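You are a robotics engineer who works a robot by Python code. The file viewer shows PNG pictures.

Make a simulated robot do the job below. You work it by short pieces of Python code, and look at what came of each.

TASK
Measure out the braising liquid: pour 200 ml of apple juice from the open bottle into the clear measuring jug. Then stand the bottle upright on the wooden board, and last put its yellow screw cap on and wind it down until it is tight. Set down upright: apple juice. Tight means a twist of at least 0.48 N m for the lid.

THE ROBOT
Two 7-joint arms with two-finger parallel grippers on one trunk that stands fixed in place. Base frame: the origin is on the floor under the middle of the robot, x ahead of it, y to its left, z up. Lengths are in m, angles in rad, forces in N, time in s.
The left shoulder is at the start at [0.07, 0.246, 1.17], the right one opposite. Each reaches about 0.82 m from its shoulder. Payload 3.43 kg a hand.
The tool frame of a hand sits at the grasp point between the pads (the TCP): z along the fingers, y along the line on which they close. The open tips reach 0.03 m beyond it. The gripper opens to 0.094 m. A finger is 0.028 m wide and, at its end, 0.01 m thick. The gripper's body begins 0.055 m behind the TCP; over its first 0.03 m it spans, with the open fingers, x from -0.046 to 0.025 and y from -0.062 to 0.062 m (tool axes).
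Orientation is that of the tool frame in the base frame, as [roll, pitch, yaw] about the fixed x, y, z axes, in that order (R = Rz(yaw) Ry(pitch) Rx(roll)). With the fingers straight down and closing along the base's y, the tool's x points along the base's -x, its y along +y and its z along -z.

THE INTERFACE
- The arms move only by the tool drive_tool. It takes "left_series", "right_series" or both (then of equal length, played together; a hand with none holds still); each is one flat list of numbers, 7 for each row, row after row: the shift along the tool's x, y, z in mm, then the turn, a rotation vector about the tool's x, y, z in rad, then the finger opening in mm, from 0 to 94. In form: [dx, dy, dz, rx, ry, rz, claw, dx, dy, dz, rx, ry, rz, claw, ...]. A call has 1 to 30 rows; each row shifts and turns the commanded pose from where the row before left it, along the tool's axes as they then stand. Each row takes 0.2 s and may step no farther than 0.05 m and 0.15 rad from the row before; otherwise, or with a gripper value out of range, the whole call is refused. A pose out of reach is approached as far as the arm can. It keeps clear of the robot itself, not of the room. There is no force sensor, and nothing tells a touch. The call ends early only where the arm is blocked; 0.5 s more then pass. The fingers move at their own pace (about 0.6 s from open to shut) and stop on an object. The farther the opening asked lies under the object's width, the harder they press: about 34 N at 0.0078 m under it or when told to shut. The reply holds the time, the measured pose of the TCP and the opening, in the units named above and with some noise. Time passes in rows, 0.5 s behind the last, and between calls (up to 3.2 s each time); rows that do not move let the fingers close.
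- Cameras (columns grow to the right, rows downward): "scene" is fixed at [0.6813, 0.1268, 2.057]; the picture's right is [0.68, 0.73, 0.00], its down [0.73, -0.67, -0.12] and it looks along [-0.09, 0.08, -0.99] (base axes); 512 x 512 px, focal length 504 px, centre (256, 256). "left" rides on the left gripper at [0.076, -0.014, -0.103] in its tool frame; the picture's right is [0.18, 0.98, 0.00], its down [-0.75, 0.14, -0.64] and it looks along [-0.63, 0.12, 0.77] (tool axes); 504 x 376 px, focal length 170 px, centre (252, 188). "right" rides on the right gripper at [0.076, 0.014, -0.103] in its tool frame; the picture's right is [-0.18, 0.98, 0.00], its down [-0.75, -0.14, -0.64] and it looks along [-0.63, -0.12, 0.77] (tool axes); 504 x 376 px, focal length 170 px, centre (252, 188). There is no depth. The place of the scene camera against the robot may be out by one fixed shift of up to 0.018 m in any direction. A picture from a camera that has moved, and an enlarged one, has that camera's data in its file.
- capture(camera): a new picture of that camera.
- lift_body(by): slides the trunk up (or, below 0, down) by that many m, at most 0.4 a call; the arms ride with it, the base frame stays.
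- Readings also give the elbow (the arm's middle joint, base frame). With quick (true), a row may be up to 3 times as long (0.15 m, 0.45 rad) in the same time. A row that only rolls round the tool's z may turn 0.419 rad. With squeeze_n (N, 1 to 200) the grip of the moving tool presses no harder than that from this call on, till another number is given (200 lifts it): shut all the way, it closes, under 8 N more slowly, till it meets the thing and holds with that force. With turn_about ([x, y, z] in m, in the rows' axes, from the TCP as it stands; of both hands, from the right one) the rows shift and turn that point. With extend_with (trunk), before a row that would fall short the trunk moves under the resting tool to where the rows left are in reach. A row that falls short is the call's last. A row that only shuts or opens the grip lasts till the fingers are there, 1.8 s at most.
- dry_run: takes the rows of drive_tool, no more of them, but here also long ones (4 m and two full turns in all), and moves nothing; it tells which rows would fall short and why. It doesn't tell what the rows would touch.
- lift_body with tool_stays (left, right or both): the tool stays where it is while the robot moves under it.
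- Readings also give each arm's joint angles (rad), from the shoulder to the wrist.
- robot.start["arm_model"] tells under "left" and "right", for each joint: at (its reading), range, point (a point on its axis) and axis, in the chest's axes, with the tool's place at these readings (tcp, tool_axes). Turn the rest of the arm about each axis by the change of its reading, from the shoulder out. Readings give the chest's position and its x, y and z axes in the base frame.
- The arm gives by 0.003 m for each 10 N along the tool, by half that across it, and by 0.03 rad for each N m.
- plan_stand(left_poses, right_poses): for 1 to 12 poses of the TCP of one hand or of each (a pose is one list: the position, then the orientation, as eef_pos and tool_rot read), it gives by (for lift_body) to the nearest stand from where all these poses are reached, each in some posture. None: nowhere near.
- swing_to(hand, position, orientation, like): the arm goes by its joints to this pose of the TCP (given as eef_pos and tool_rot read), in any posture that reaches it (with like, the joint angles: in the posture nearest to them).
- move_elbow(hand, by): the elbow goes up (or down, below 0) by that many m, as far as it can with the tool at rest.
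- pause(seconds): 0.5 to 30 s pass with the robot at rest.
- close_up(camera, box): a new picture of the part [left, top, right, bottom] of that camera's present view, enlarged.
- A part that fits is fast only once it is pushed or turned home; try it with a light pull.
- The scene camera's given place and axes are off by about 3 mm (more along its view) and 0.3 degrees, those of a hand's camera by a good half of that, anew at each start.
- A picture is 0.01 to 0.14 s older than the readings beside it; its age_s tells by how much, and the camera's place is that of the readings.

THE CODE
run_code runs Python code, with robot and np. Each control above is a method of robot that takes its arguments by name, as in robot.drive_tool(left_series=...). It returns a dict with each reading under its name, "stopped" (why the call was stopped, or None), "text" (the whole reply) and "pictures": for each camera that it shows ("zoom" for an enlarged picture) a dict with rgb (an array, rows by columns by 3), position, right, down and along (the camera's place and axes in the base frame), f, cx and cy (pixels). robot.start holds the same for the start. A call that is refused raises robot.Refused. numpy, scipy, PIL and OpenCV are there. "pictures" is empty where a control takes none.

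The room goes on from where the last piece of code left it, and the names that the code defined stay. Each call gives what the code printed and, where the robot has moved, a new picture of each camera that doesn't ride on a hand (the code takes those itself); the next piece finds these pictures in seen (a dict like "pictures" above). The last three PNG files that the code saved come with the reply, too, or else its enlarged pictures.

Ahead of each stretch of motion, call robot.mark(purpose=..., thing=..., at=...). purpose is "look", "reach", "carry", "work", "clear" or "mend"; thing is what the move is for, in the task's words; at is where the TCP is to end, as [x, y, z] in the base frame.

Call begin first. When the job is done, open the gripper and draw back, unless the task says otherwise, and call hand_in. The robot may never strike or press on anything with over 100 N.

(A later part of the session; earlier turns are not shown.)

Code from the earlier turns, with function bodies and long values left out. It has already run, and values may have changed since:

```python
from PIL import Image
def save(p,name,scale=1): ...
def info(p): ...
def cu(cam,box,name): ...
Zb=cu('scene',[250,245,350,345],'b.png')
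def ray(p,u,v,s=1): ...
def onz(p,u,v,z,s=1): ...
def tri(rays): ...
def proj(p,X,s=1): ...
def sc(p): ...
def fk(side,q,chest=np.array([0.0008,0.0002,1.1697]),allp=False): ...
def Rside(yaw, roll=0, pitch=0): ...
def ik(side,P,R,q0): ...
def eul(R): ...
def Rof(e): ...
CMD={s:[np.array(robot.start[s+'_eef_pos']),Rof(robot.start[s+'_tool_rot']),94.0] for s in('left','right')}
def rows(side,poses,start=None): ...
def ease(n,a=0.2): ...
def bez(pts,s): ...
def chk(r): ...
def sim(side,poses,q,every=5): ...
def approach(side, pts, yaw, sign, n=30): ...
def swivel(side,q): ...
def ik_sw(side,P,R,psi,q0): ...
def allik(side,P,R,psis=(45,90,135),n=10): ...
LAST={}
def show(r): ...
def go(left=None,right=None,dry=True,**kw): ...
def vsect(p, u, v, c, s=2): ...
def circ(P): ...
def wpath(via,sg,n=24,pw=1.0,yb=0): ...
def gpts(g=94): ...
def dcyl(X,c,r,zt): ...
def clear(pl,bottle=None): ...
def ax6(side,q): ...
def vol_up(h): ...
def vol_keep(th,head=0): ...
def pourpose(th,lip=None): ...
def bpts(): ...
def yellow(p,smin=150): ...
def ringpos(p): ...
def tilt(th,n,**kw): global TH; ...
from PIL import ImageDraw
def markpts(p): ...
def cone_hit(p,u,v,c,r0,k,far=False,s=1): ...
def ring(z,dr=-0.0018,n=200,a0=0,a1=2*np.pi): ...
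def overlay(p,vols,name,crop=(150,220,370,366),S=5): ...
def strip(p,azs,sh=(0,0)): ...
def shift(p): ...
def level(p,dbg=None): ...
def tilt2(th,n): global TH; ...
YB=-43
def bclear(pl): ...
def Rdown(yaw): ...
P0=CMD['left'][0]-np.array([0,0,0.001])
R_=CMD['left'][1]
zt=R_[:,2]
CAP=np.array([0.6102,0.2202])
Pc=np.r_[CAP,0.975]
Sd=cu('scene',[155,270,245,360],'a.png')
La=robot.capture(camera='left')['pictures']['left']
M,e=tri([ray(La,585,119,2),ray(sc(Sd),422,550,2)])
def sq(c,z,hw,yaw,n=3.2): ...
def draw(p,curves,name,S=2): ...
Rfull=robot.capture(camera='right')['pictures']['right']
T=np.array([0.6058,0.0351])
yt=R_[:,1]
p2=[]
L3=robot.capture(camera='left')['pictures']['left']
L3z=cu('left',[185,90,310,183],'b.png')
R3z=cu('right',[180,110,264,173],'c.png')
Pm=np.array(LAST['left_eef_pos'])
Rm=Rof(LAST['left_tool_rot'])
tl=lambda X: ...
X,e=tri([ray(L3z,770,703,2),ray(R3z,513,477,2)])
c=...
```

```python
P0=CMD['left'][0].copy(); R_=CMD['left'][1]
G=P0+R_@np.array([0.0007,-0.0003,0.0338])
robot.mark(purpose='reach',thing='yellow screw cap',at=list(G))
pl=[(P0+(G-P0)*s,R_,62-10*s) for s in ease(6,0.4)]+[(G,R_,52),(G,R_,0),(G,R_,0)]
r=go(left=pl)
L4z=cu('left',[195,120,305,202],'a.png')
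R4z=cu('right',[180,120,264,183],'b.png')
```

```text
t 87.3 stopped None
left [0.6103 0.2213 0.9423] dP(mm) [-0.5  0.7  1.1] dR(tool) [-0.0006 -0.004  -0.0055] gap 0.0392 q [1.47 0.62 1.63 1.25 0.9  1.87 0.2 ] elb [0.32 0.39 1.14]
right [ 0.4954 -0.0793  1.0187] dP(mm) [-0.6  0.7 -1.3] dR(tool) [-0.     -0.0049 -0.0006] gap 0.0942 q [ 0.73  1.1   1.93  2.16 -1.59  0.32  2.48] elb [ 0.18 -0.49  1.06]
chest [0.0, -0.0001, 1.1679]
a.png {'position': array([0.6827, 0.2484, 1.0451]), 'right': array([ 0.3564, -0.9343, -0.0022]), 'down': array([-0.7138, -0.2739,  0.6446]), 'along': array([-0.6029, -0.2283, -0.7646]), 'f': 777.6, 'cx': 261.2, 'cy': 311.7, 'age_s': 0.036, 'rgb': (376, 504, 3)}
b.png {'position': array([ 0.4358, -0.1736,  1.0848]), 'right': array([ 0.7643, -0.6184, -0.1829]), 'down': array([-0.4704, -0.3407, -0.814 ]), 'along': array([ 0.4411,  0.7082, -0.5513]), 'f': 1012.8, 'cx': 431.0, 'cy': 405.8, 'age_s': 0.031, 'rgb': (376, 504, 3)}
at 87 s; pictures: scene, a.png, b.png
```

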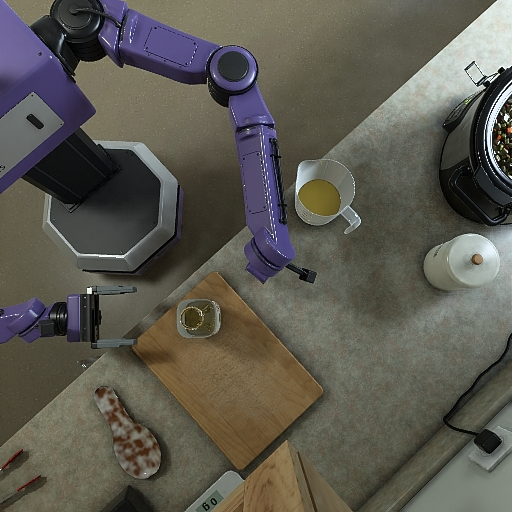

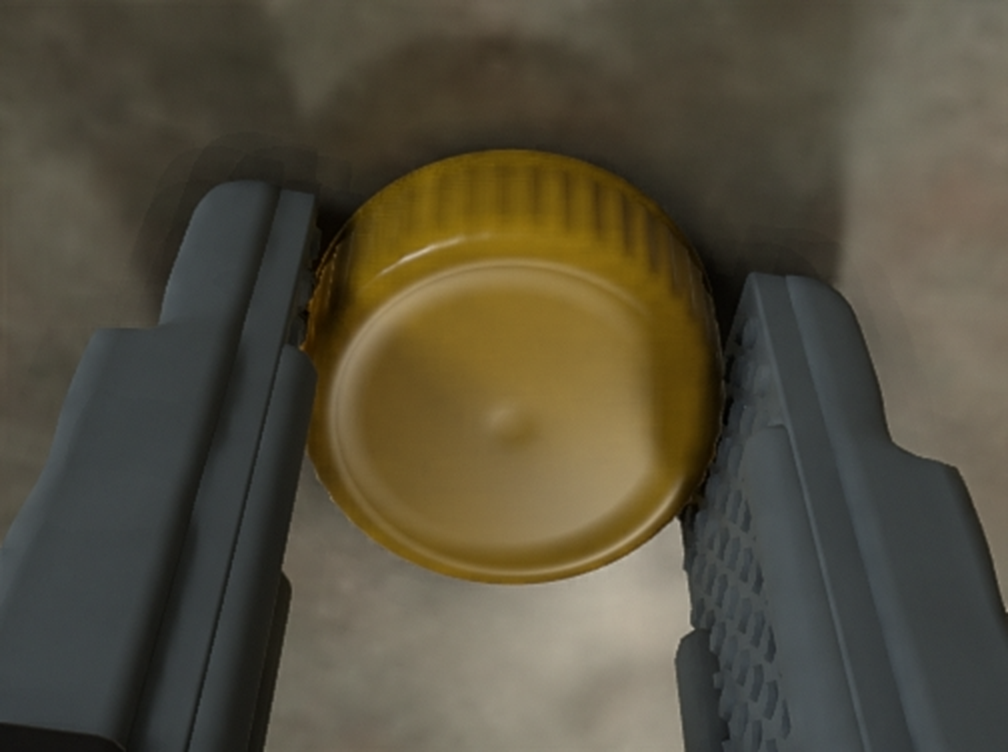

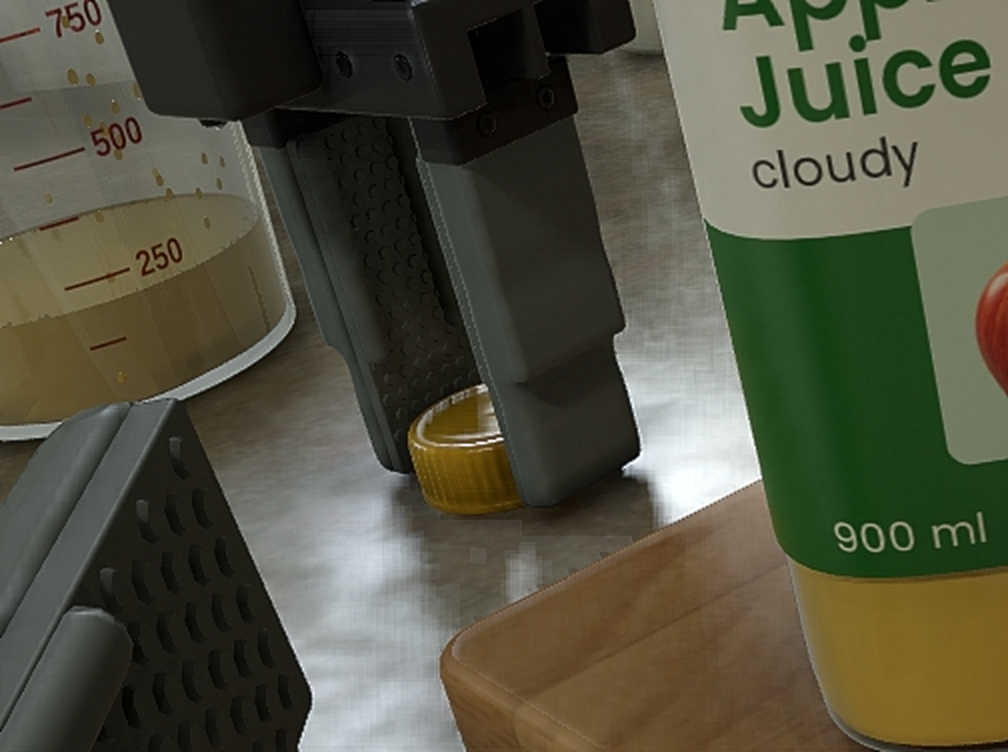

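```python
robot.mark(purpose='carry',thing='yellow screw cap',at=[T[0],T[1],1.185])
r=robot.lift_body(by=0.08,tool_stays='right'); CMD['left'][0]=CMD['left'][0]+[0,0,0.08]; show(r); print(r['text'][:200])
L5z=cu('left',[195,120,305,202],'a.png')
Rd4=cu('right',[180,30,370,172],'b.png')
Se=cu('scene',[155,270,245,360],'c.png')
```

```text
t 89.1 stopped None
left [0.6121 0.2211 1.0202] dP(mm) [ 1.3  0.5 -1. ] dR(tool) [-0.0006 -0.002  -0.0055] gap 0.0392 q [1.46 0.62 1.64 1.24 0.88 1.88 0.2 ] elb [0.32 0.39 1.22]
right [ 0.4959 -0.0793  1.018 ] dP(mm) [-0.1  0.7 -2. ] dR(tool) [-0.0001 -0.0059 -0.0003] gap 0.0942 q [ 0.69  1.02  1.79  1.98 -2.    0.49  2.69] elb [ 0.19 -0.48  1.12]
chest [0.0002, 0.0008, 1.2474]
time_s: 89.1
left_eef_pos: [0.6121, 0.2211, 1.0202]
left_tool_rot: [3.141, 0.002, 0.18]
left_finger_gap: 0.0392
left_joint angles: [1.457, 0.62, 1.642, 1.241, 0.883, 1.88, 0.197]
left_elbow: [0.3228, 
a.png {'position': array([0.6838, 0.2474, 1.1232]), 'right': array([ 0.3564, -0.9344, -0.0005]), 'down': array([-0.7154, -0.2733,  0.6431]), 'along': array([-0.601 , -0.2288, -0.7658]), 'f': 777.6, 'cx': 261.2, 'cy': 311.7, 'age_s': 0.02, 'rgb': (376, 504, 3)}
b.png {'position': array([ 0.4359, -0.1718,  1.0844]), 'right': array([ 0.7654, -0.6168, -0.1838]), 'down': array([-0.4698, -0.3402, -0.8146]), 'along': array([ 0.4398,  0.7098, -0.5502]), 'f': 449.4, 'cx': 191.1, 'cy': 418.4, 'age_s': 0.049, 'rgb': (376, 504, 3)}
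c.png {'position': array([0.6813, 0.1268, 2.057 ]), 'right': array([0.6786, 0.7345, 0.    ]), 'down': array([ 0.7292, -0.6737, -0.1204]), 'along': array([-0.0884,  0.0817, -0.9927]), 'f': 2867.1, 'cx': 574.6, 'cy': -79.6, 'age_s': 0.034, 'rgb': (512, 512, 3)}
at 89 s; pictures: scene, a.png, b.png, c.png
```

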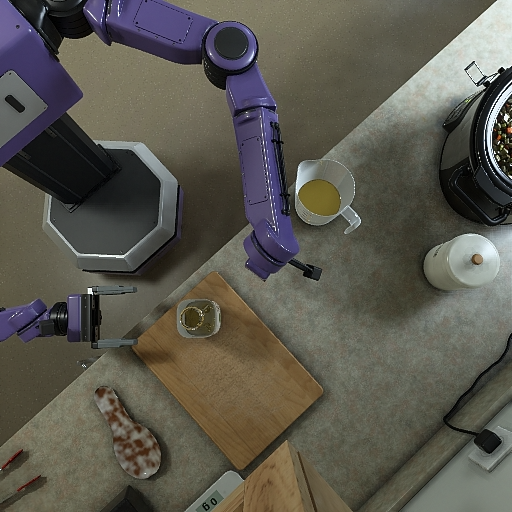

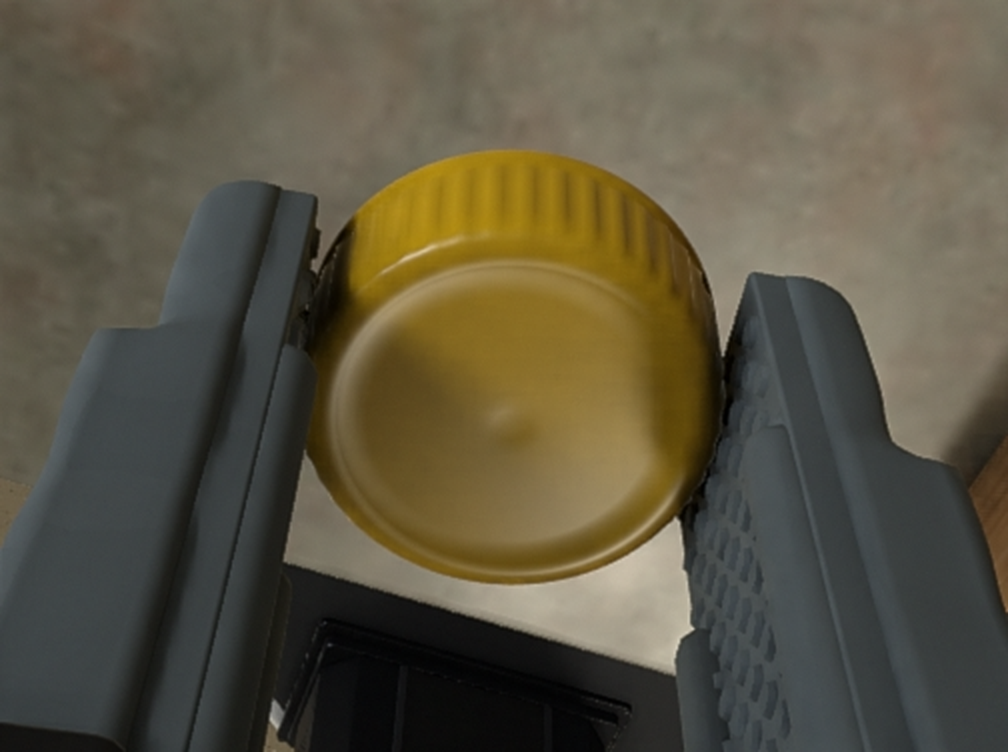

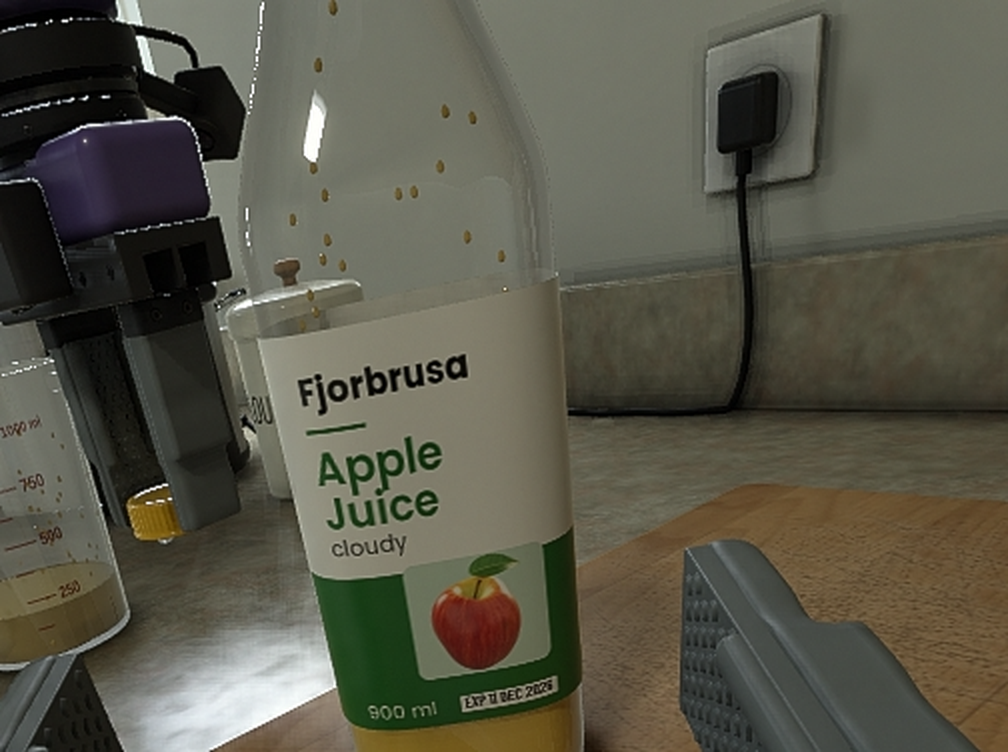

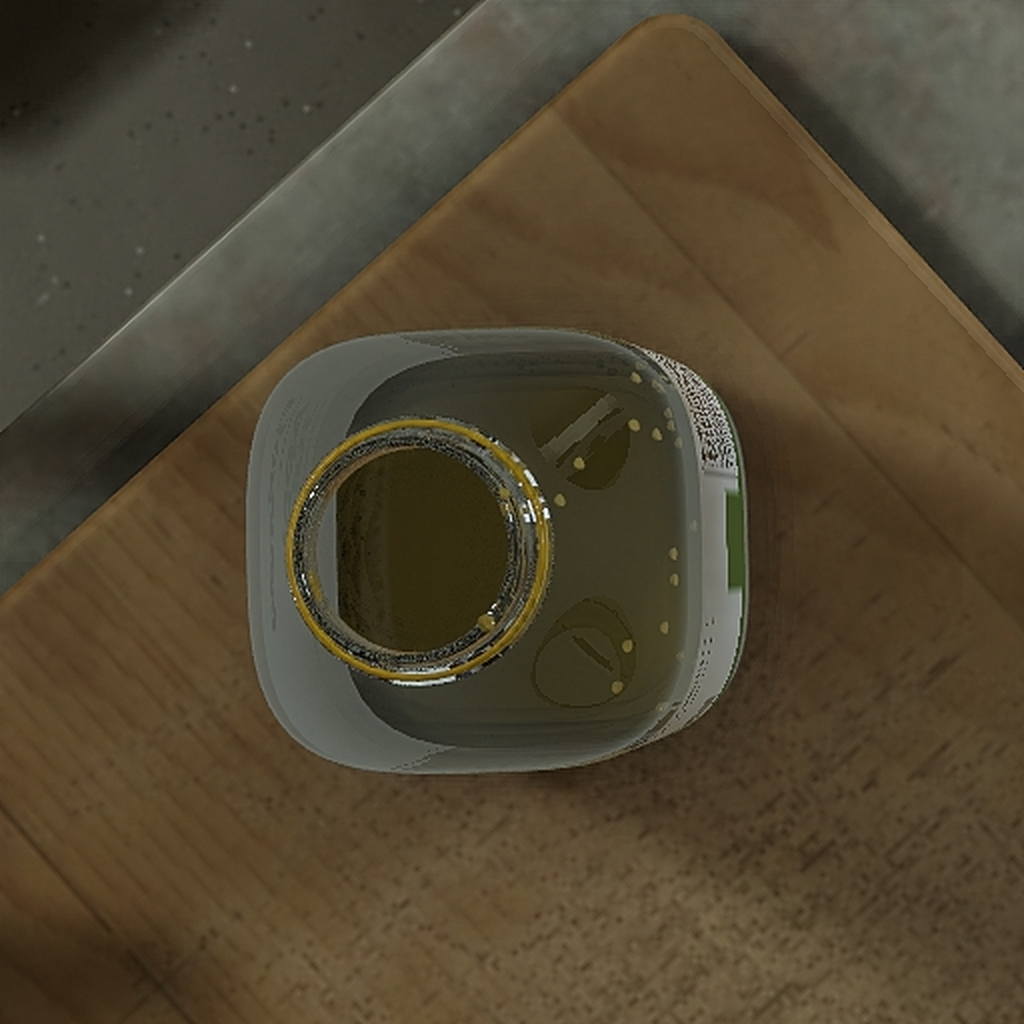

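```python
for l,r_ in [((259,339),(557,276)),((312,575),(574,528)),((346,715),(580,680))]: print(vsect(Rd4,*l,T),vsect(Rd4,*r_,T))
Pr=np.array(LAST['right_eef_pos']);Rr=Rof(LAST['right_tool_rot'])
for uv in[(686,549),(82,654)]:
    o,d=ray(Rd4,*uv,2); o=Rr.T@(o-Pr); d=Rr.T@d; print('own tip',((o+d*(0.014-o[0])/d[0])*1000).round(1))
YR=46.5; RG=Rside(YR); GR=np.r_[T-0.010*RG[:2,2],1.05]
P0=CMD['right'][0].copy(); pr=[]
for s in ease(12,0.35):
    a=min(s/0.45,1); pr.append((bez([P0,GR-0.11*RG[:,2],GR-0.09*RG[:,2],GR],s),Rside(50+(YR-50)*a,0,-6*(1-a)),94))
print(np.array([RG.T@(p[0]-GR)*1000 for p in pr]).round(0).tolist())
print(robot.dry_run(right_series=rows('right',pr))['text']); sim('right',[(p-[0,0,0.08],R,g_) for p,R,g_ in pr],LAST['right_joint angles'],3)
```

```text
(np.float64(-0.0382), np.float64(1.0674)) (np.float64(0.0387), np.float64(1.0671))
(np.float64(-0.0386), np.float64(1.0054)) (np.float64(0.0388), np.float64(1.005))
(np.float64(-0.0382), np.float64(0.9589)) (np.float64(0.0376), np.float64(0.9575))
own tip [14.  49.6 33.7]
own tip [ 14.  -50.2  34.1]
[[-29.0, -0.0, -147.0], [-25.0, -0.0, -142.0], [-19.0, -0.0, -134.0], [-13.0, -0.0, -123.0], [-7.0, -0.0, -109.0], [-4.0, -0.0, -94.0], [-2.0, -0.0, -76.0], [-0.0, -0.0, -55.0], [-0.0, -0.0, -33.0], [-0.0, -0.0, -16.0], [-0.0, -0.0, -4.0], [0.0, 0.0, 0.0]]
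every row is in reach
2 [ 0.68  0.99  1.85  1.99 -1.82  0.4   2.57] 0.0 elbow [ 0.192 -0.472  1.032]
5 [ 0.85  0.9   1.77  1.97 -1.21  0.37  2.06] 0.0 elbow [ 0.227 -0.454  1.039]
8 [ 0.95  0.71  1.72  1.79 -1.1   0.35  2.  ] 0.0 elbow [ 0.268 -0.412  1.034]
11 [ 0.98  0.6   1.72  1.66 -1.09  0.33  2.01] 0.0 elbow [ 0.285 -0.385  1.031]
at 89 s; pictures: scene
```

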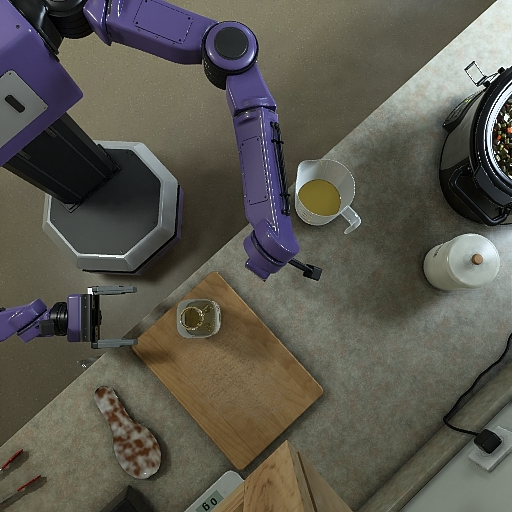

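```python
GR=np.r_[T-0.019*RG[:2,2],1.05]; pr=[]
for s in ease(12,0.35):
    a=min(s/0.45,1); pr.append((bez([P0,GR-0.10*RG[:,2],GR-0.08*RG[:,2],GR],s),Rside(50+(YR-50)*a,0,-6*(1-a)),94))
pr+=[(GR,RG,88),(GR,RG,82),(GR,RG,77),(GR,RG,0),(GR,RG,0)]
robot.mark(purpose='reach',thing='apple juice bottle',at=list(GR))
r=go(right=pr)
Sf=cu('scene',[155,270,245,360],'a.png')
R6=robot.capture(camera='right')['pictures']['right']; save(R6,'b.png',2)
```

```text
t 93.5 stopped None
left [0.6114 0.2225 1.0222] dP(mm) [0.6 1.9 1. ] dR(tool) [-0.0006 -0.002  -0.0055] gap 0.0392 q [1.46 0.62 1.64 1.24 0.88 1.88 0.2 ] elb [0.32 0.39 1.22]
right [0.5925 0.0231 1.0484] dP(mm) [-0.2  1.8 -1.6] dR(tool) [-0.002   0.0018  0.0022] gap 0.0751 q [ 0.92  0.62  1.78  1.7  -1.04  0.31  1.93] elb [ 0.28 -0.39  1.1 ]
chest [0.0002, 0.0007, 1.2474]
a.png {'position': array([0.6813, 0.1268, 2.057 ]), 'right': array([0.6786, 0.7345, 0.    ]), 'down': array([ 0.7292, -0.6737, -0.1204]), 'along': array([-0.0884,  0.0817, -0.9927]), 'f': 2867.1, 'cx': 574.6, 'cy': -79.6, 'age_s': 0.03, 'rgb': (512, 512, 3)}
at 94 s; pictures: scene, a.png, b.png
```

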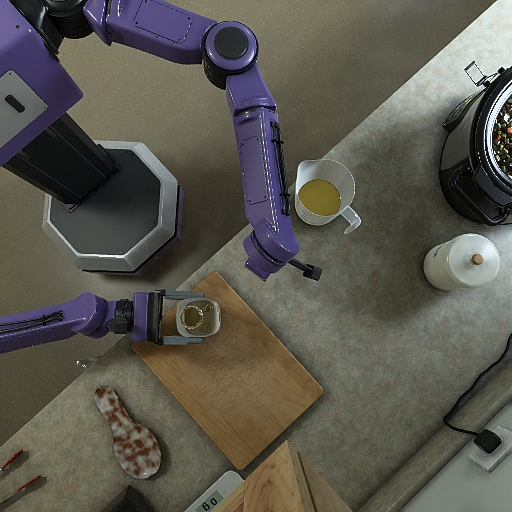

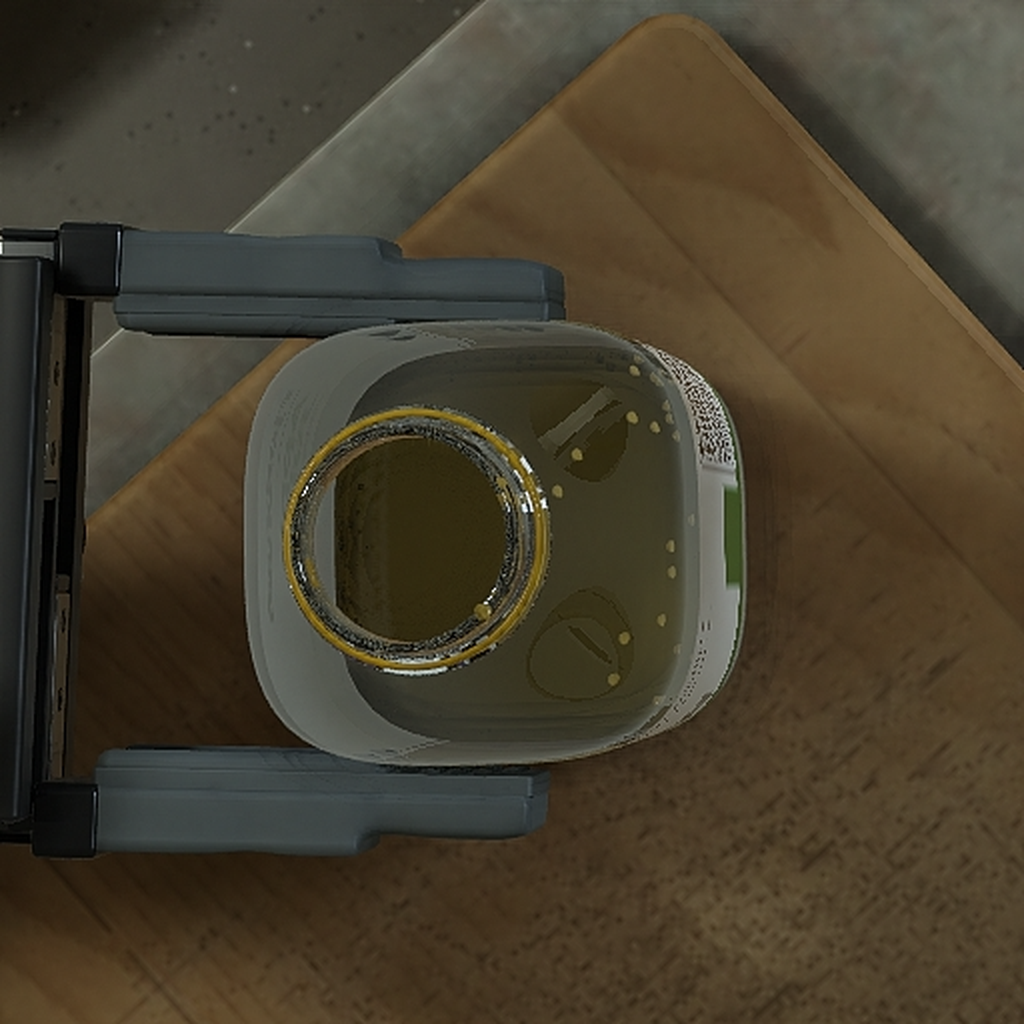

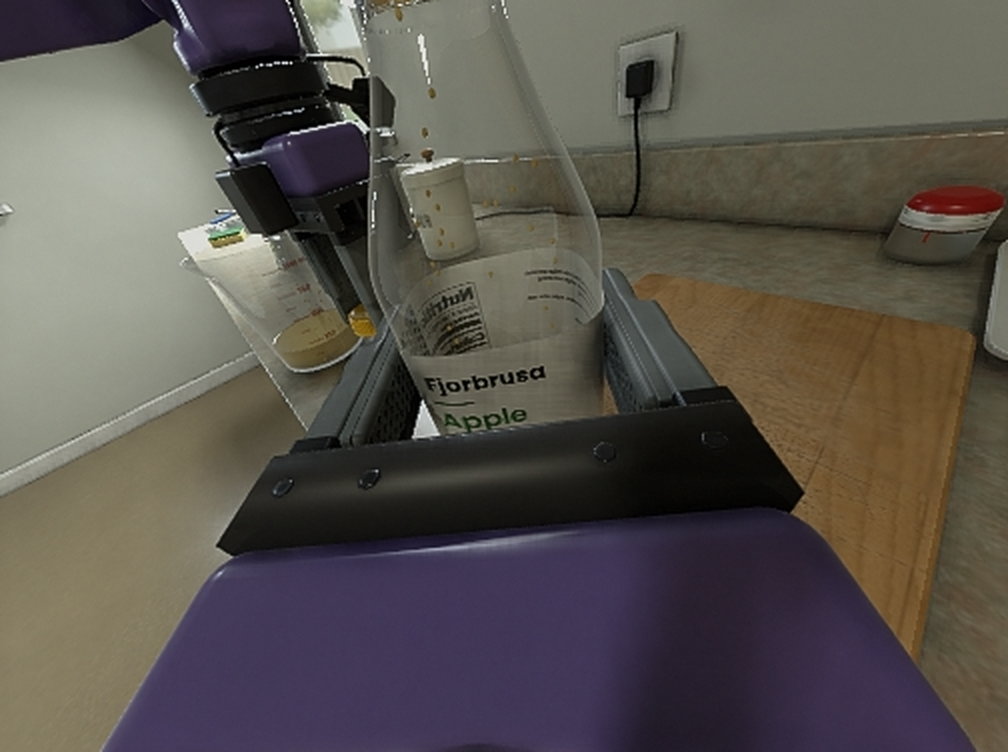

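```python
mid=(onz(sc(Sd),222,701,1.0868,2)+onz(sc(Sd),801,707,1.0868,2))/2; kin=np.array([0.6091,0.0455,1.0868])+0.028*Rside(-43)[:,2]; print('scene bias',(mid-kin)*1000)
MO=onz(sc(Sf),417,540,1.149,2); print(MO); MO[:2]-=(mid-kin)[:2]*0.7; print(MO)
H=np.r_[MO[:2],1.166+0.0315+0.015]; P0=CMD['left'][0].copy(); YT=160
pl=[(bez([P0,P0+[0,-0.01,0.15],[0.607,0.15,1.245],H+[0,0,0.02],H],s),Rdown(10+(YT-10)*s),0) for s in ease(23,0.2)]
print(chk(rows('left',pl)),clear(pl[3:],T)); 
print([ (round(np.linalg.norm(p[0][:2]-MO[:2]),3),round(p[0][2]-0.0315-1.166,3)) for p in pl[8::2]])
sim('left',[(p-[0,0,0.08],R,g_) for p,R,g_ in pl],LAST['left_joint angles'],6)
tw=[(H-[0,0,0.03],Rdown(YT-a),0) for a in(0,80,160,240,320)]
print(robot.dry_run(left_series=rows('left',pl+tw))['text'])
```

```text
scene bias [-0.2025 -3.6304  0.    ]
[0.6037 0.0352 1.149 ]
[0.6038 0.0377 1.149 ]
(23, np.float64(26.2), np.float64(0.142)) [0.084 0.036 0.134 0.087]
[(np.float64(0.131), np.float64(-0.019)), (np.float64(0.104), np.float64(0.005)), (np.float64(0.075), np.float64(0.02)), (np.float64(0.047), np.float64(0.027)), (np.float64(0.022), np.float64(0.027)), (np.float64(0.005), np.float64(0.022)), (np.float64(0.0), np.float64(0.017)), (np.float64(0.0), np.float64(0.015))]
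5 [1.62 0.57 1.68 1.23 0.83 2.12 0.63] 0.0 elbow [0.33  0.379 1.185]
11 [1.74 0.35 1.76 1.05 0.7  2.38 1.39] 0.0 elbow [0.348 0.317 1.224]
17 [1.72 0.11 1.88 0.87 0.51 2.47 2.22] 0.0 elbow [0.357 0.249 1.222]
22 [1.68 0.07 1.94 0.86 0.42 2.49 2.59] 0.0 elbow [0.359 0.238 1.211]
every row is in reach
at 94 s; pictures: scene
```

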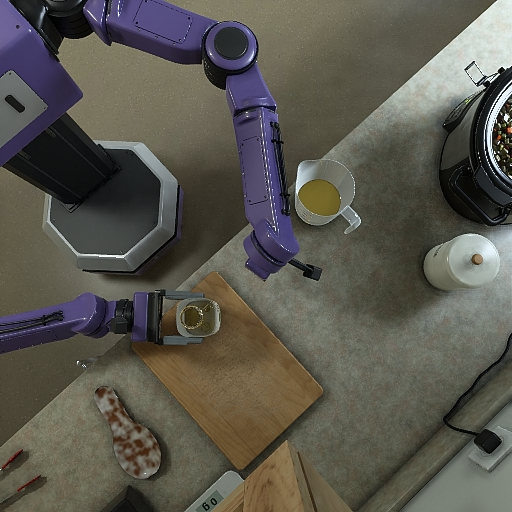

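```python
YT=170
pl=[(bez([P0,P0+[0,-0.01,0.15],[0.607,0.15,1.245],H+[0,0,0.02],H],s),Rdown(10+(YT-10)*s),0) for s in ease(24,0.2)]
print(chk(rows('left',pl)))
robot.mark(purpose='carry',thing='yellow screw cap',at=list(H-[0,0,0.024]))
r=go(left=pl)
L6z=cu('left',[195,105,305,187],'a.png')
R7=robot.capture(camera='right')['pictures']['right']; save(R7,'b.png',2)
Sg=cu('scene',[140,260,260,380],'c.png')
```

```text
(24, np.float64(24.7), np.float64(0.145))
t 98.8 stopped None
left [0.6035 0.0385 1.2123] dP(mm) [-0.3  0.8 -0.2] dR(tool) [ 0.0046 -0.001  -0.0019] gap 0.0392 q [1.67 0.07 1.96 0.86 0.39 2.51 2.75] elb [0.36 0.24 1.29]
right [0.5926 0.0232 1.0484] dP(mm) [-0.1  1.9 -1.6] dR(tool) [-0.004   0.0026  0.0027] gap 0.0751 q [ 0.92  0.62  1.78  1.7  -1.05  0.31  1.94] elb [ 0.28 -0.39  1.1 ]
chest [-0.0005, -0.0001, 1.2491]
a.png {'position': array([0.5254, 0.0385, 1.316 ]), 'right': array([-0.0104,  0.9999, -0.0049]), 'down': array([0.7672, 0.0111, 0.6413]), 'along': array([ 0.6413,  0.003 , -0.7673]), 'f': 777.6, 'cx': 261.2, 'cy': 380.4, 'age_s': 0.035, 'rgb': (376, 504, 3)}
c.png {'position': array([0.6813, 0.1268, 2.057 ]), 'right': array([0.6786, 0.7345, 0.    ]), 'down': array([ 0.7292, -0.6737, -0.1204]), 'along': array([-0.0884,  0.0817, -0.9927]), 'f': 2150.3, 'cx': 494.9, 'cy': -17.1, 'age_s': 0.048, 'rgb': (512, 512, 3)}
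at 99 s; pictures: scene, a.png, b.png, c.png
```

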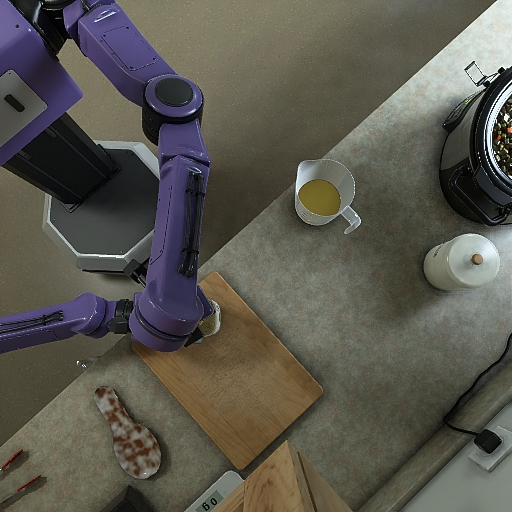

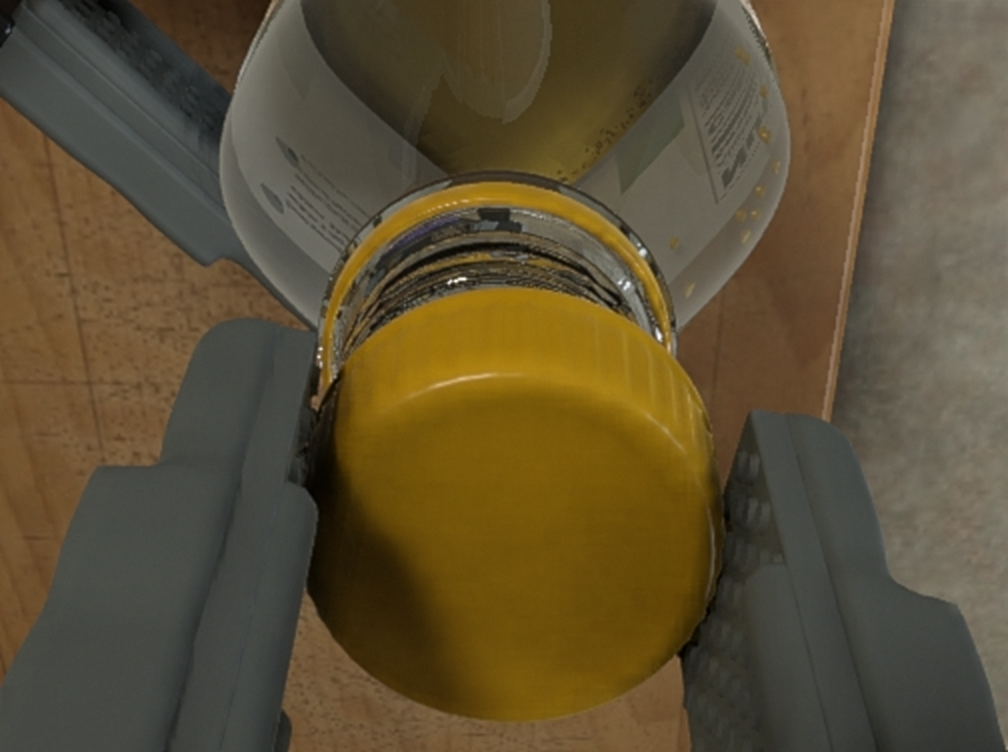

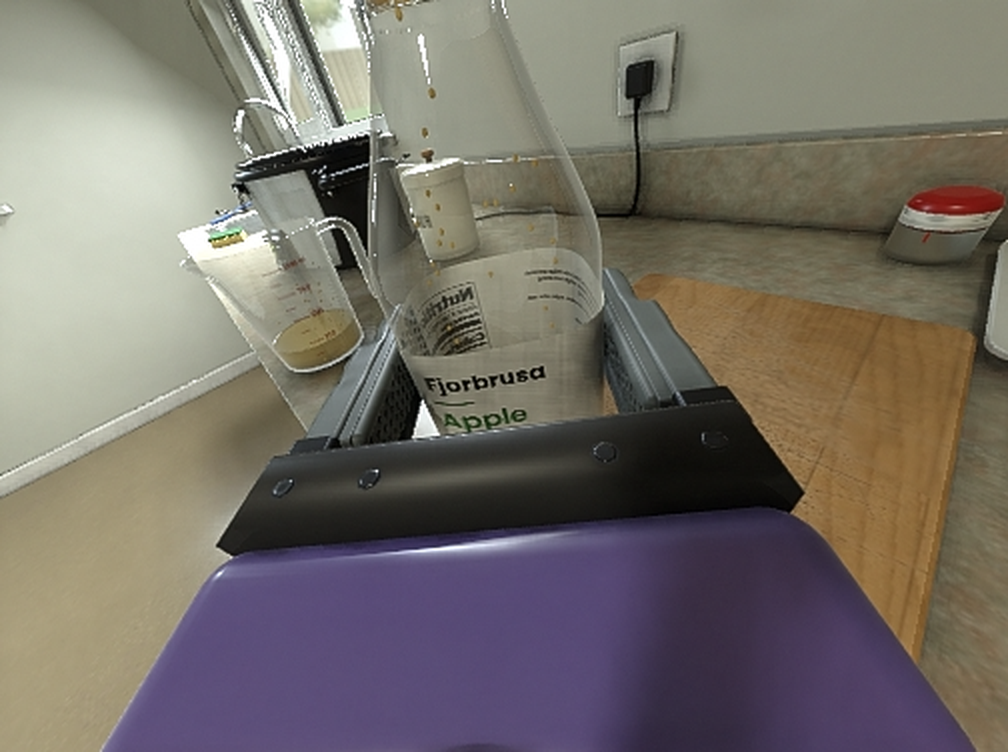

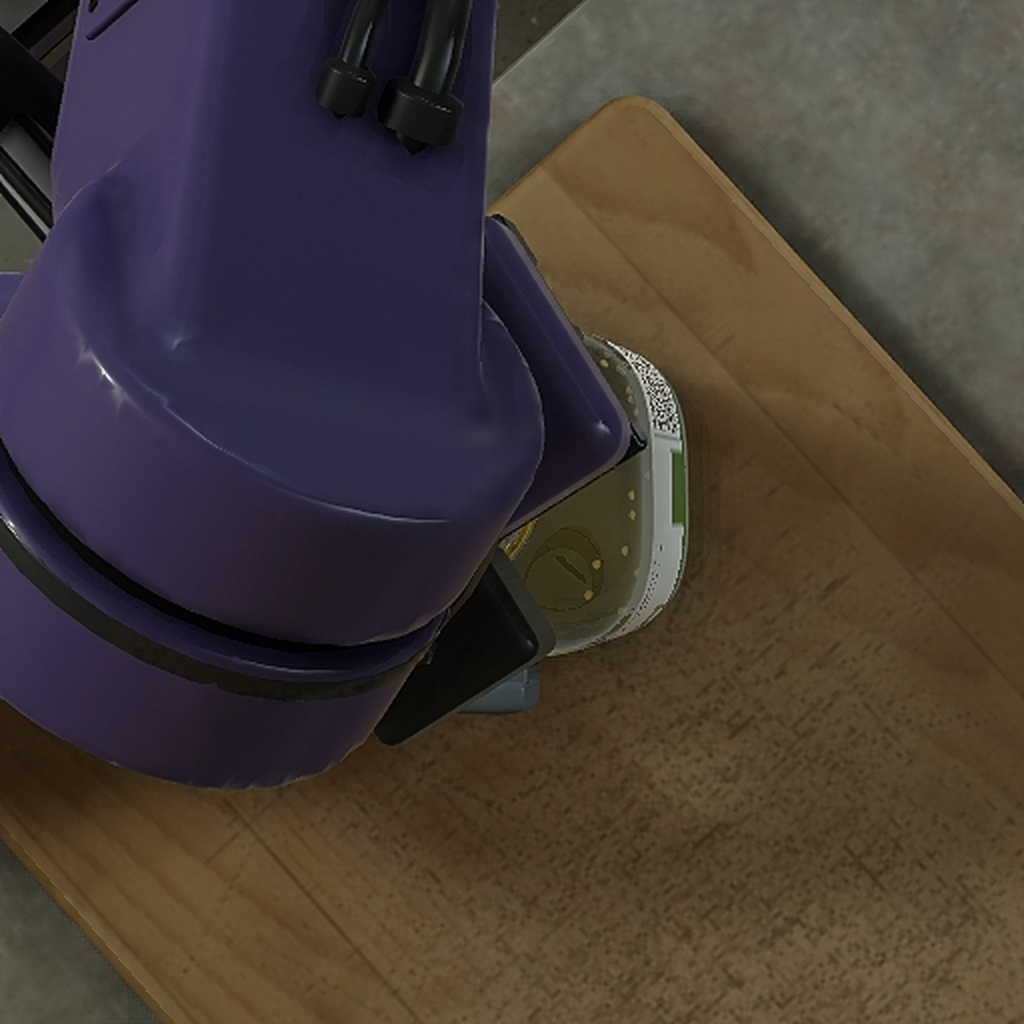

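```python
Pm=np.array(LAST['left_eef_pos']);Rm=Rof(LAST['left_tool_rot'])
capb=[(358,347),(390,320),(430,300),(470,290),(510,287),(550,290),(590,302),(630,322),(665,350),(690,380)]
capt=[(312,592),(330,632),(370,677),(420,705),(470,718),(520,720),(570,715),(620,696),(660,669),(690,636)]
supp=[(319,330),(327,290),(350,245),(385,208),(430,182),(495,171),(550,178),(600,203),(640,240),(667,288),(677,335)]
for nm,pts,zs in[('cap bottom',capb,[1.179,1.181,1.183]),('cap top',capt,[1.193,1.195,1.197]),('support',supp,[1.142,1.145,1.148])]:
    for z in zs: c,e=circ([onz(L6z,u,v,z,2) for u,v in pts]); print(nm,z,(c*1000).round(1),round(e*1000,2))
print('support dia scene',np.linalg.norm(onz(sc(Sf),417,405,1.145,2)-onz(sc(Sf),417,674,1.145,2)),'cap dia',np.linalg.norm(onz(sc(Zb),83,193,0.92,2)-onz(sc(Zb),267,193,0.92,2)))
# neck heights from the side view by the left camera (bottle on the board, La) 
for nm,l,r_ in[('mouth',(529,22),(679,45)),('band top',(508,90),(665,128)),('band bottom',(503,111),(660,149)),('support',(500,116),(659,154))]: print(nm,vsect(La,*l,T),vsect(La,*r_,T))
im=Image.fromarray(L6z['rgb'].astype(np.uint8)).resize((1008,752),Image.LANCZOS); d=ImageDraw.Draw(im)
for x,y in capb+capt+supp: d.ellipse([x-2,y-2,x+2,y+2],fill='red')
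im.save('a.png')
```

```text
cap bottom 1.179 [603.8  37.5  20.5] 0.08
cap bottom 1.181 [602.7  37.5  20.2] 0.08
cap bottom 1.183 [601.6  37.5  19.9] 0.08
cap top 1.193 [603.8  37.6  19.3] 0.24
cap top 1.195 [602.6  37.6  19. ] 0.24
cap top 1.197 [601.3  37.6  18.6] 0.24
support 1.142 [607.   35.6  21.3] 0.11
support 1.145 [605.6  35.7  20.9] 0.11
support 1.148 [604.2  35.7  20.5] 0.11
support dia scene 0.04216576204904761 cap dia 0.0407587494388849
mouth (np.float64(-0.0196), np.float64(1.1631)) (np.float64(0.0135), np.float64(1.165))
band top (np.float64(-0.022), np.float64(1.1511)) (np.float64(0.0172), np.float64(1.151))
band bottom (np.float64(-0.0225), np.float64(1.147)) (np.float64(0.018), np.float64(1.1469))
support (np.float64(-0.023), np.float64(1.1459)) (np.float64(0.0182), np.float64(1.1459))
at 99 s; pictures: a.png
```

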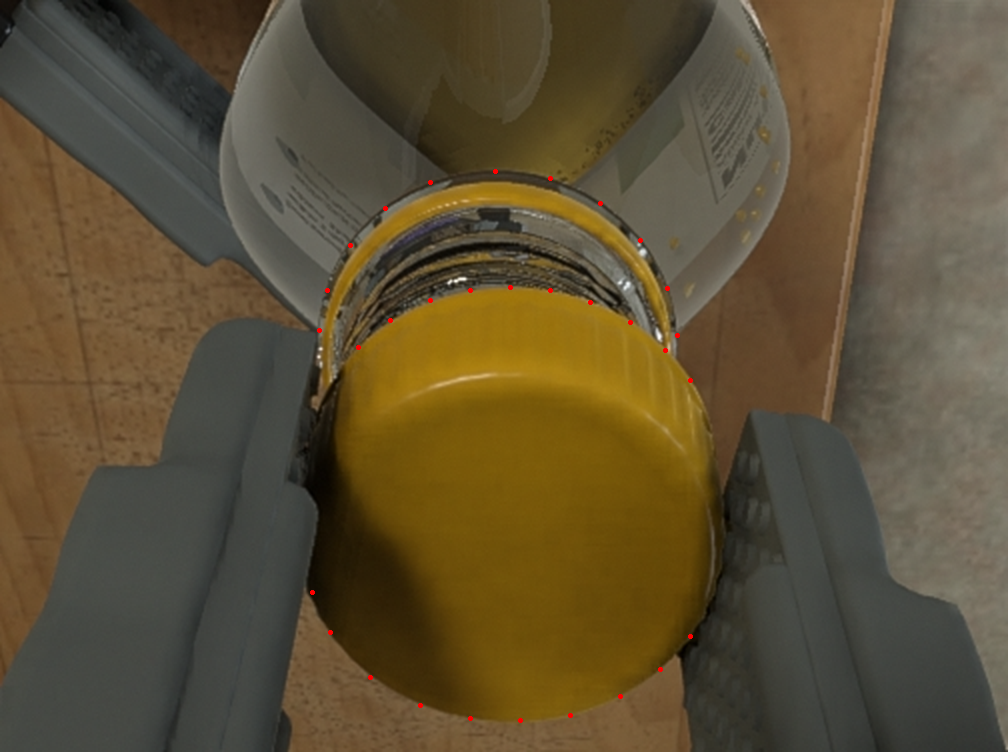

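```python
P0=CMD['left'][0].copy(); R_=CMD['left'][1]; G=P0+np.array([0.002,-0.0019,-0.014])
robot.mark(purpose='carry',thing='yellow screw cap',at=list(G-[0,0,0.01]))
r=go(left=[(P0+(G-P0)*s,R_,0) for s in ease(5,0.4)])
L7z=cu('left',[208,115,292,178],'a.png')
```

```text
t 100.2 stopped None
left [0.6069 0.0368 1.199 ] dP(mm) [1.1 1.  0.5] dR(tool) [ 0.0046 -0.001  -0.0019] gap 0.0392 q [1.64 0.06 1.97 0.86 0.38 2.48 2.77] elb [0.36 0.24 1.28]
right [0.5926 0.0232 1.0484] dP(mm) [-0.1  1.9 -1.6] dR(tool) [-0.004   0.0023  0.003 ] gap 0.0751 q [ 0.92  0.62  1.78  1.7  -1.05  0.31  1.94] elb [ 0.28 -0.39  1.1 ]
chest [-0.0005, -0.0002, 1.2491]
a.png {'position': array([0.5287, 0.0354, 1.301 ]), 'right': array([-0.0086,  0.9999, -0.0033]), 'down': array([0.7662, 0.0086, 0.6425]), 'along': array([ 0.6425,  0.003 , -0.7663]), 'f': 1012.8, 'cx': 263.9, 'cy': 435.7, 'age_s': 0.047, 'rgb': (376, 504, 3)}
at 100 s; pictures: scene, a.png
```

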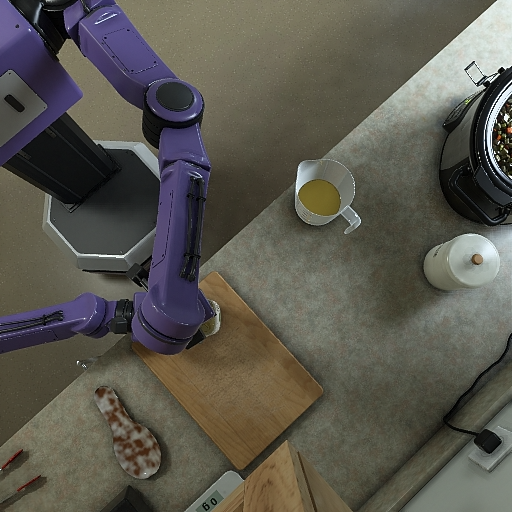

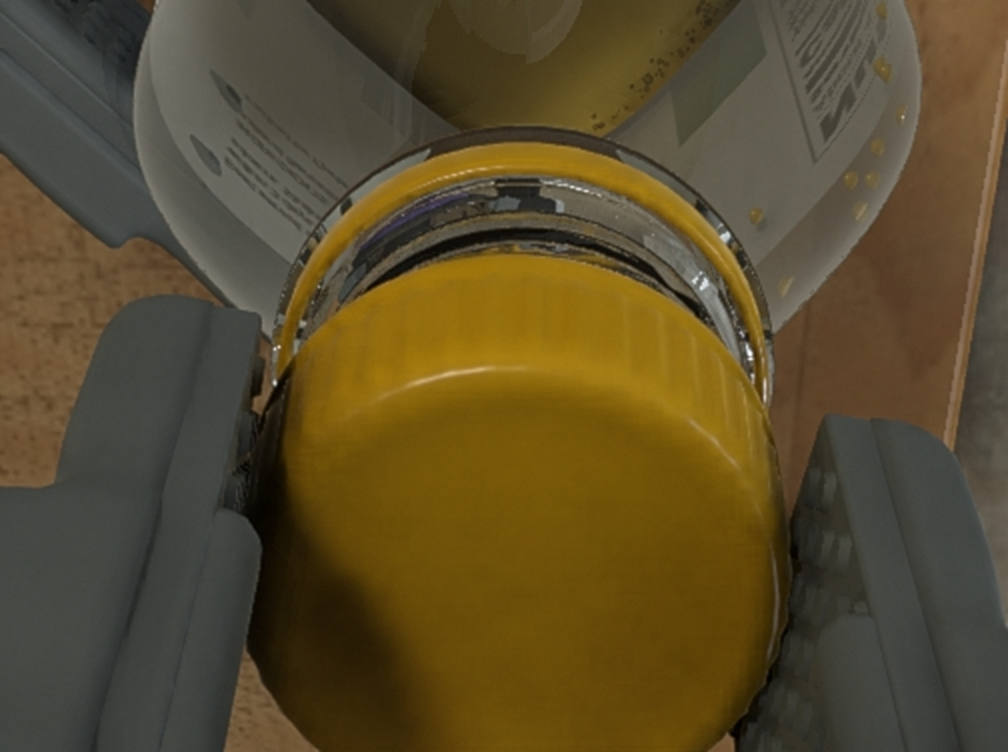

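```python
capb=[(300,352),(340,308),(400,274),(460,256),(515,252),(570,259),(630,279),(690,315),(740,365)]
supp=[(272,340),(283,285),(310,235),(360,180),(430,142),(520,125),(600,137),(670,172),(730,232),(765,300),(775,360)]
zc=L7z['position'][2]-0.135
for nm,pts,zs in[('cap bottom',capb,[zc]),('support',supp,[1.143,1.145,1.147])]:
    for z in zs: c,e=circ([onz(L7z,u,v,z,2) for u,v in pts]); print(nm,z,(c*1000).round(1),round(e*1000,2))
im=Image.fromarray(L7z['rgb'].astype(np.uint8)).resize((1008,752),Image.LANCZOS); d=ImageDraw.Draw(im)
for x,y in capb+supp: d.ellipse([x-2,y-2,x+2,y+2],fill='red')
im.save('a.png')
print(LAST['text'][-420:])
```

```text
cap bottom 1.166 [605.7  34.6  19.8] 0.14
support 1.143 [606.7  35.1  21.2] 0.16
support 1.145 [605.7  35.1  20.9] 0.16
support 1.147 [604.7  35.1  20.6] 0.15
6, 0.0232, 1.0484]
right_tool_rot: [-0.934, -1.567, -1.4]
right_finger_gap: 0.0751
right_joint angles: [0.918, 0.616, 1.784, 1.695, -1.051, 0.312, 1.939]
right_elbow: [0.2764, -0.389, 1.1018]
left joints allow a turn about the tool's z of: [5.934, -0.524]
trunk travel left (down, up): [-0.83, 0.01]
chest position: [-0.0005, -0.0002, 1.2491]
chest axes: [[1.0, 0.0, -0.0002], [0.0, 1.0, 0.0001], [0.0002, -0.0001, 1.0]]
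at 100 s; pictures: a.png
```

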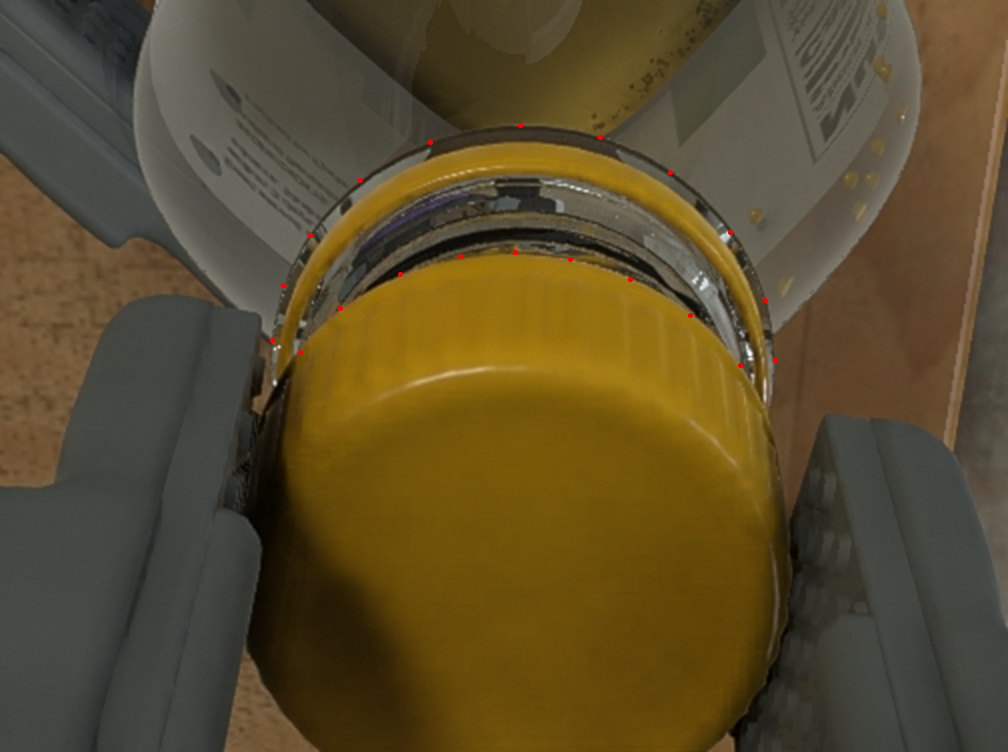

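```python
P0=CMD['left'][0].copy(); G=P0+np.array([0,0.0004,-0.013])
robot.mark(purpose='carry',thing='yellow screw cap',at=list(G))
r=go(left=[(P0+(G-P0)*s,R_,0) for s in ease(7,0.35)])
L8z=cu('left',[208,115,292,178],'a.png')
```

```text
t 101.9 stopped None
left [0.6036 0.0361 1.1891] dP(mm) [-2.2 -0.1  3.6] dR(tool) [ 0.0036 -0.003   0.0011] gap 0.0392 q [1.61 0.08 1.98 0.9  0.38 2.46 2.8 ] elb [0.36 0.24 1.27]
right [0.5924 0.023  1.0483] dP(mm) [-0.3  1.7 -1.7] dR(tool) [-0.006   0.0018  0.0021] gap 0.075 q [ 0.92  0.62  1.78  1.69 -1.05  0.31  1.94] elb [ 0.28 -0.39  1.1 ]
chest [-0.001, -0.0001, 1.2492]
a.png {'position': array([0.5265, 0.0351, 1.2915]), 'right': array([-0.0101,  0.9999, -0.0041]), 'down': array([0.7652, 0.0103, 0.6437]), 'along': array([ 0.6437,  0.0034, -0.7653]), 'f': 1012.8, 'cx': 263.9, 'cy': 435.7, 'age_s': 0.042, 'rgb': (376, 504, 3)}
at 102 s; pictures: scene, a.png
```

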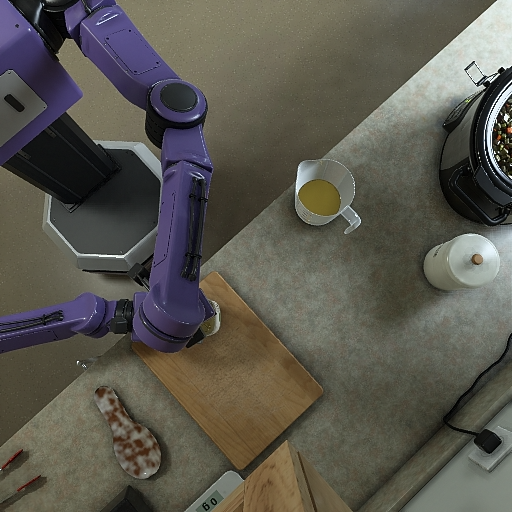

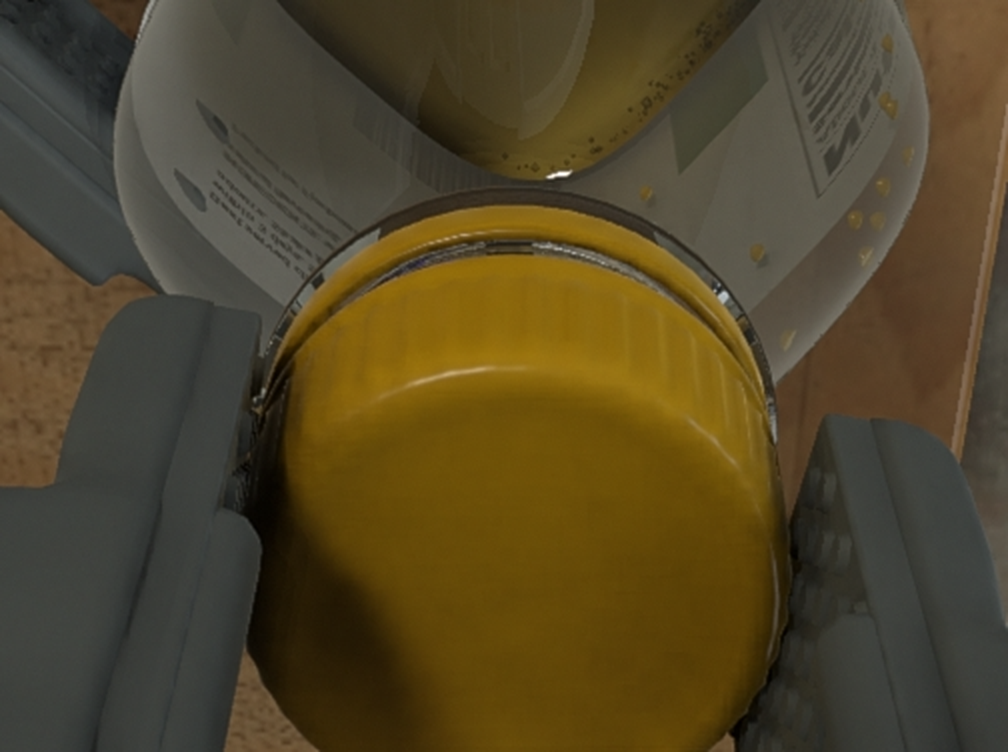

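```python
YAW=YT
def twist(deg,n,dz=0.0,a=0.25):
    global YAW
    P0=CMD['left'][0].copy(); ss=ease(n,a) if n>2 else np.arange(1,n+1)/n
    pl=[(P0+np.array([0,0,-dz])*s,Rdown(YAW-deg*s),0) for s in ss]
    rr=np.array(rows('left',pl)).reshape(-1,7); rr[np.abs(rr)<1e-7]=0
    r=robot.drive_tool(left_series=[float(x) for x in rr.ravel()]); YAW-=deg; CMD['left']=[pl[-1][0],pl[-1][1],0]; show(r)
    if r['stopped']: print(r['text'])
    return r
robot.mark(purpose='work',thing='yellow screw cap',at=list(CMD['left'][0]))
r=twist(200,16)
L9z=cu('left',[208,115,292,178],'a.png')
R8=robot.capture(camera='right')['pictures']['right']; save(R8,'b.png',2)
```

```text
t 105.4 stopped None
left [0.6041 0.0362 1.1869] dP(mm) [-1.7 -0.   1.4] dR(tool) [ 0.0016 -0.003  -0.0026] gap 0.0392 q [ 1.8   0.12  1.58  0.9   0.97  2.16 -0.48] elb [0.35 0.25 1.32]
right [0.5926 0.0229 1.0483] dP(mm) [-0.1  1.6 -1.7] dR(tool) [-0.005   0.0021  0.0043] gap 0.075 q [ 0.91  0.61  1.79  1.69 -1.06  0.31  1.94] elb [ 0.27 -0.39  1.1 ]
chest [0.0006, -0.0012, 1.2514]
a.png {'position': array([0.6776, 0.0112, 1.2888]), 'right': array([-0.3309, -0.9436, -0.0037]), 'down': array([-0.7224,  0.2508,  0.6444]), 'along': array([-0.6072,  0.2158, -0.7647]), 'f': 1012.8, 'cx': 263.9, 'cy': 435.7, 'age_s': 0.032, 'rgb': (376, 504, 3)}
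at 105 s; pictures: scene, a.png, b.png
```

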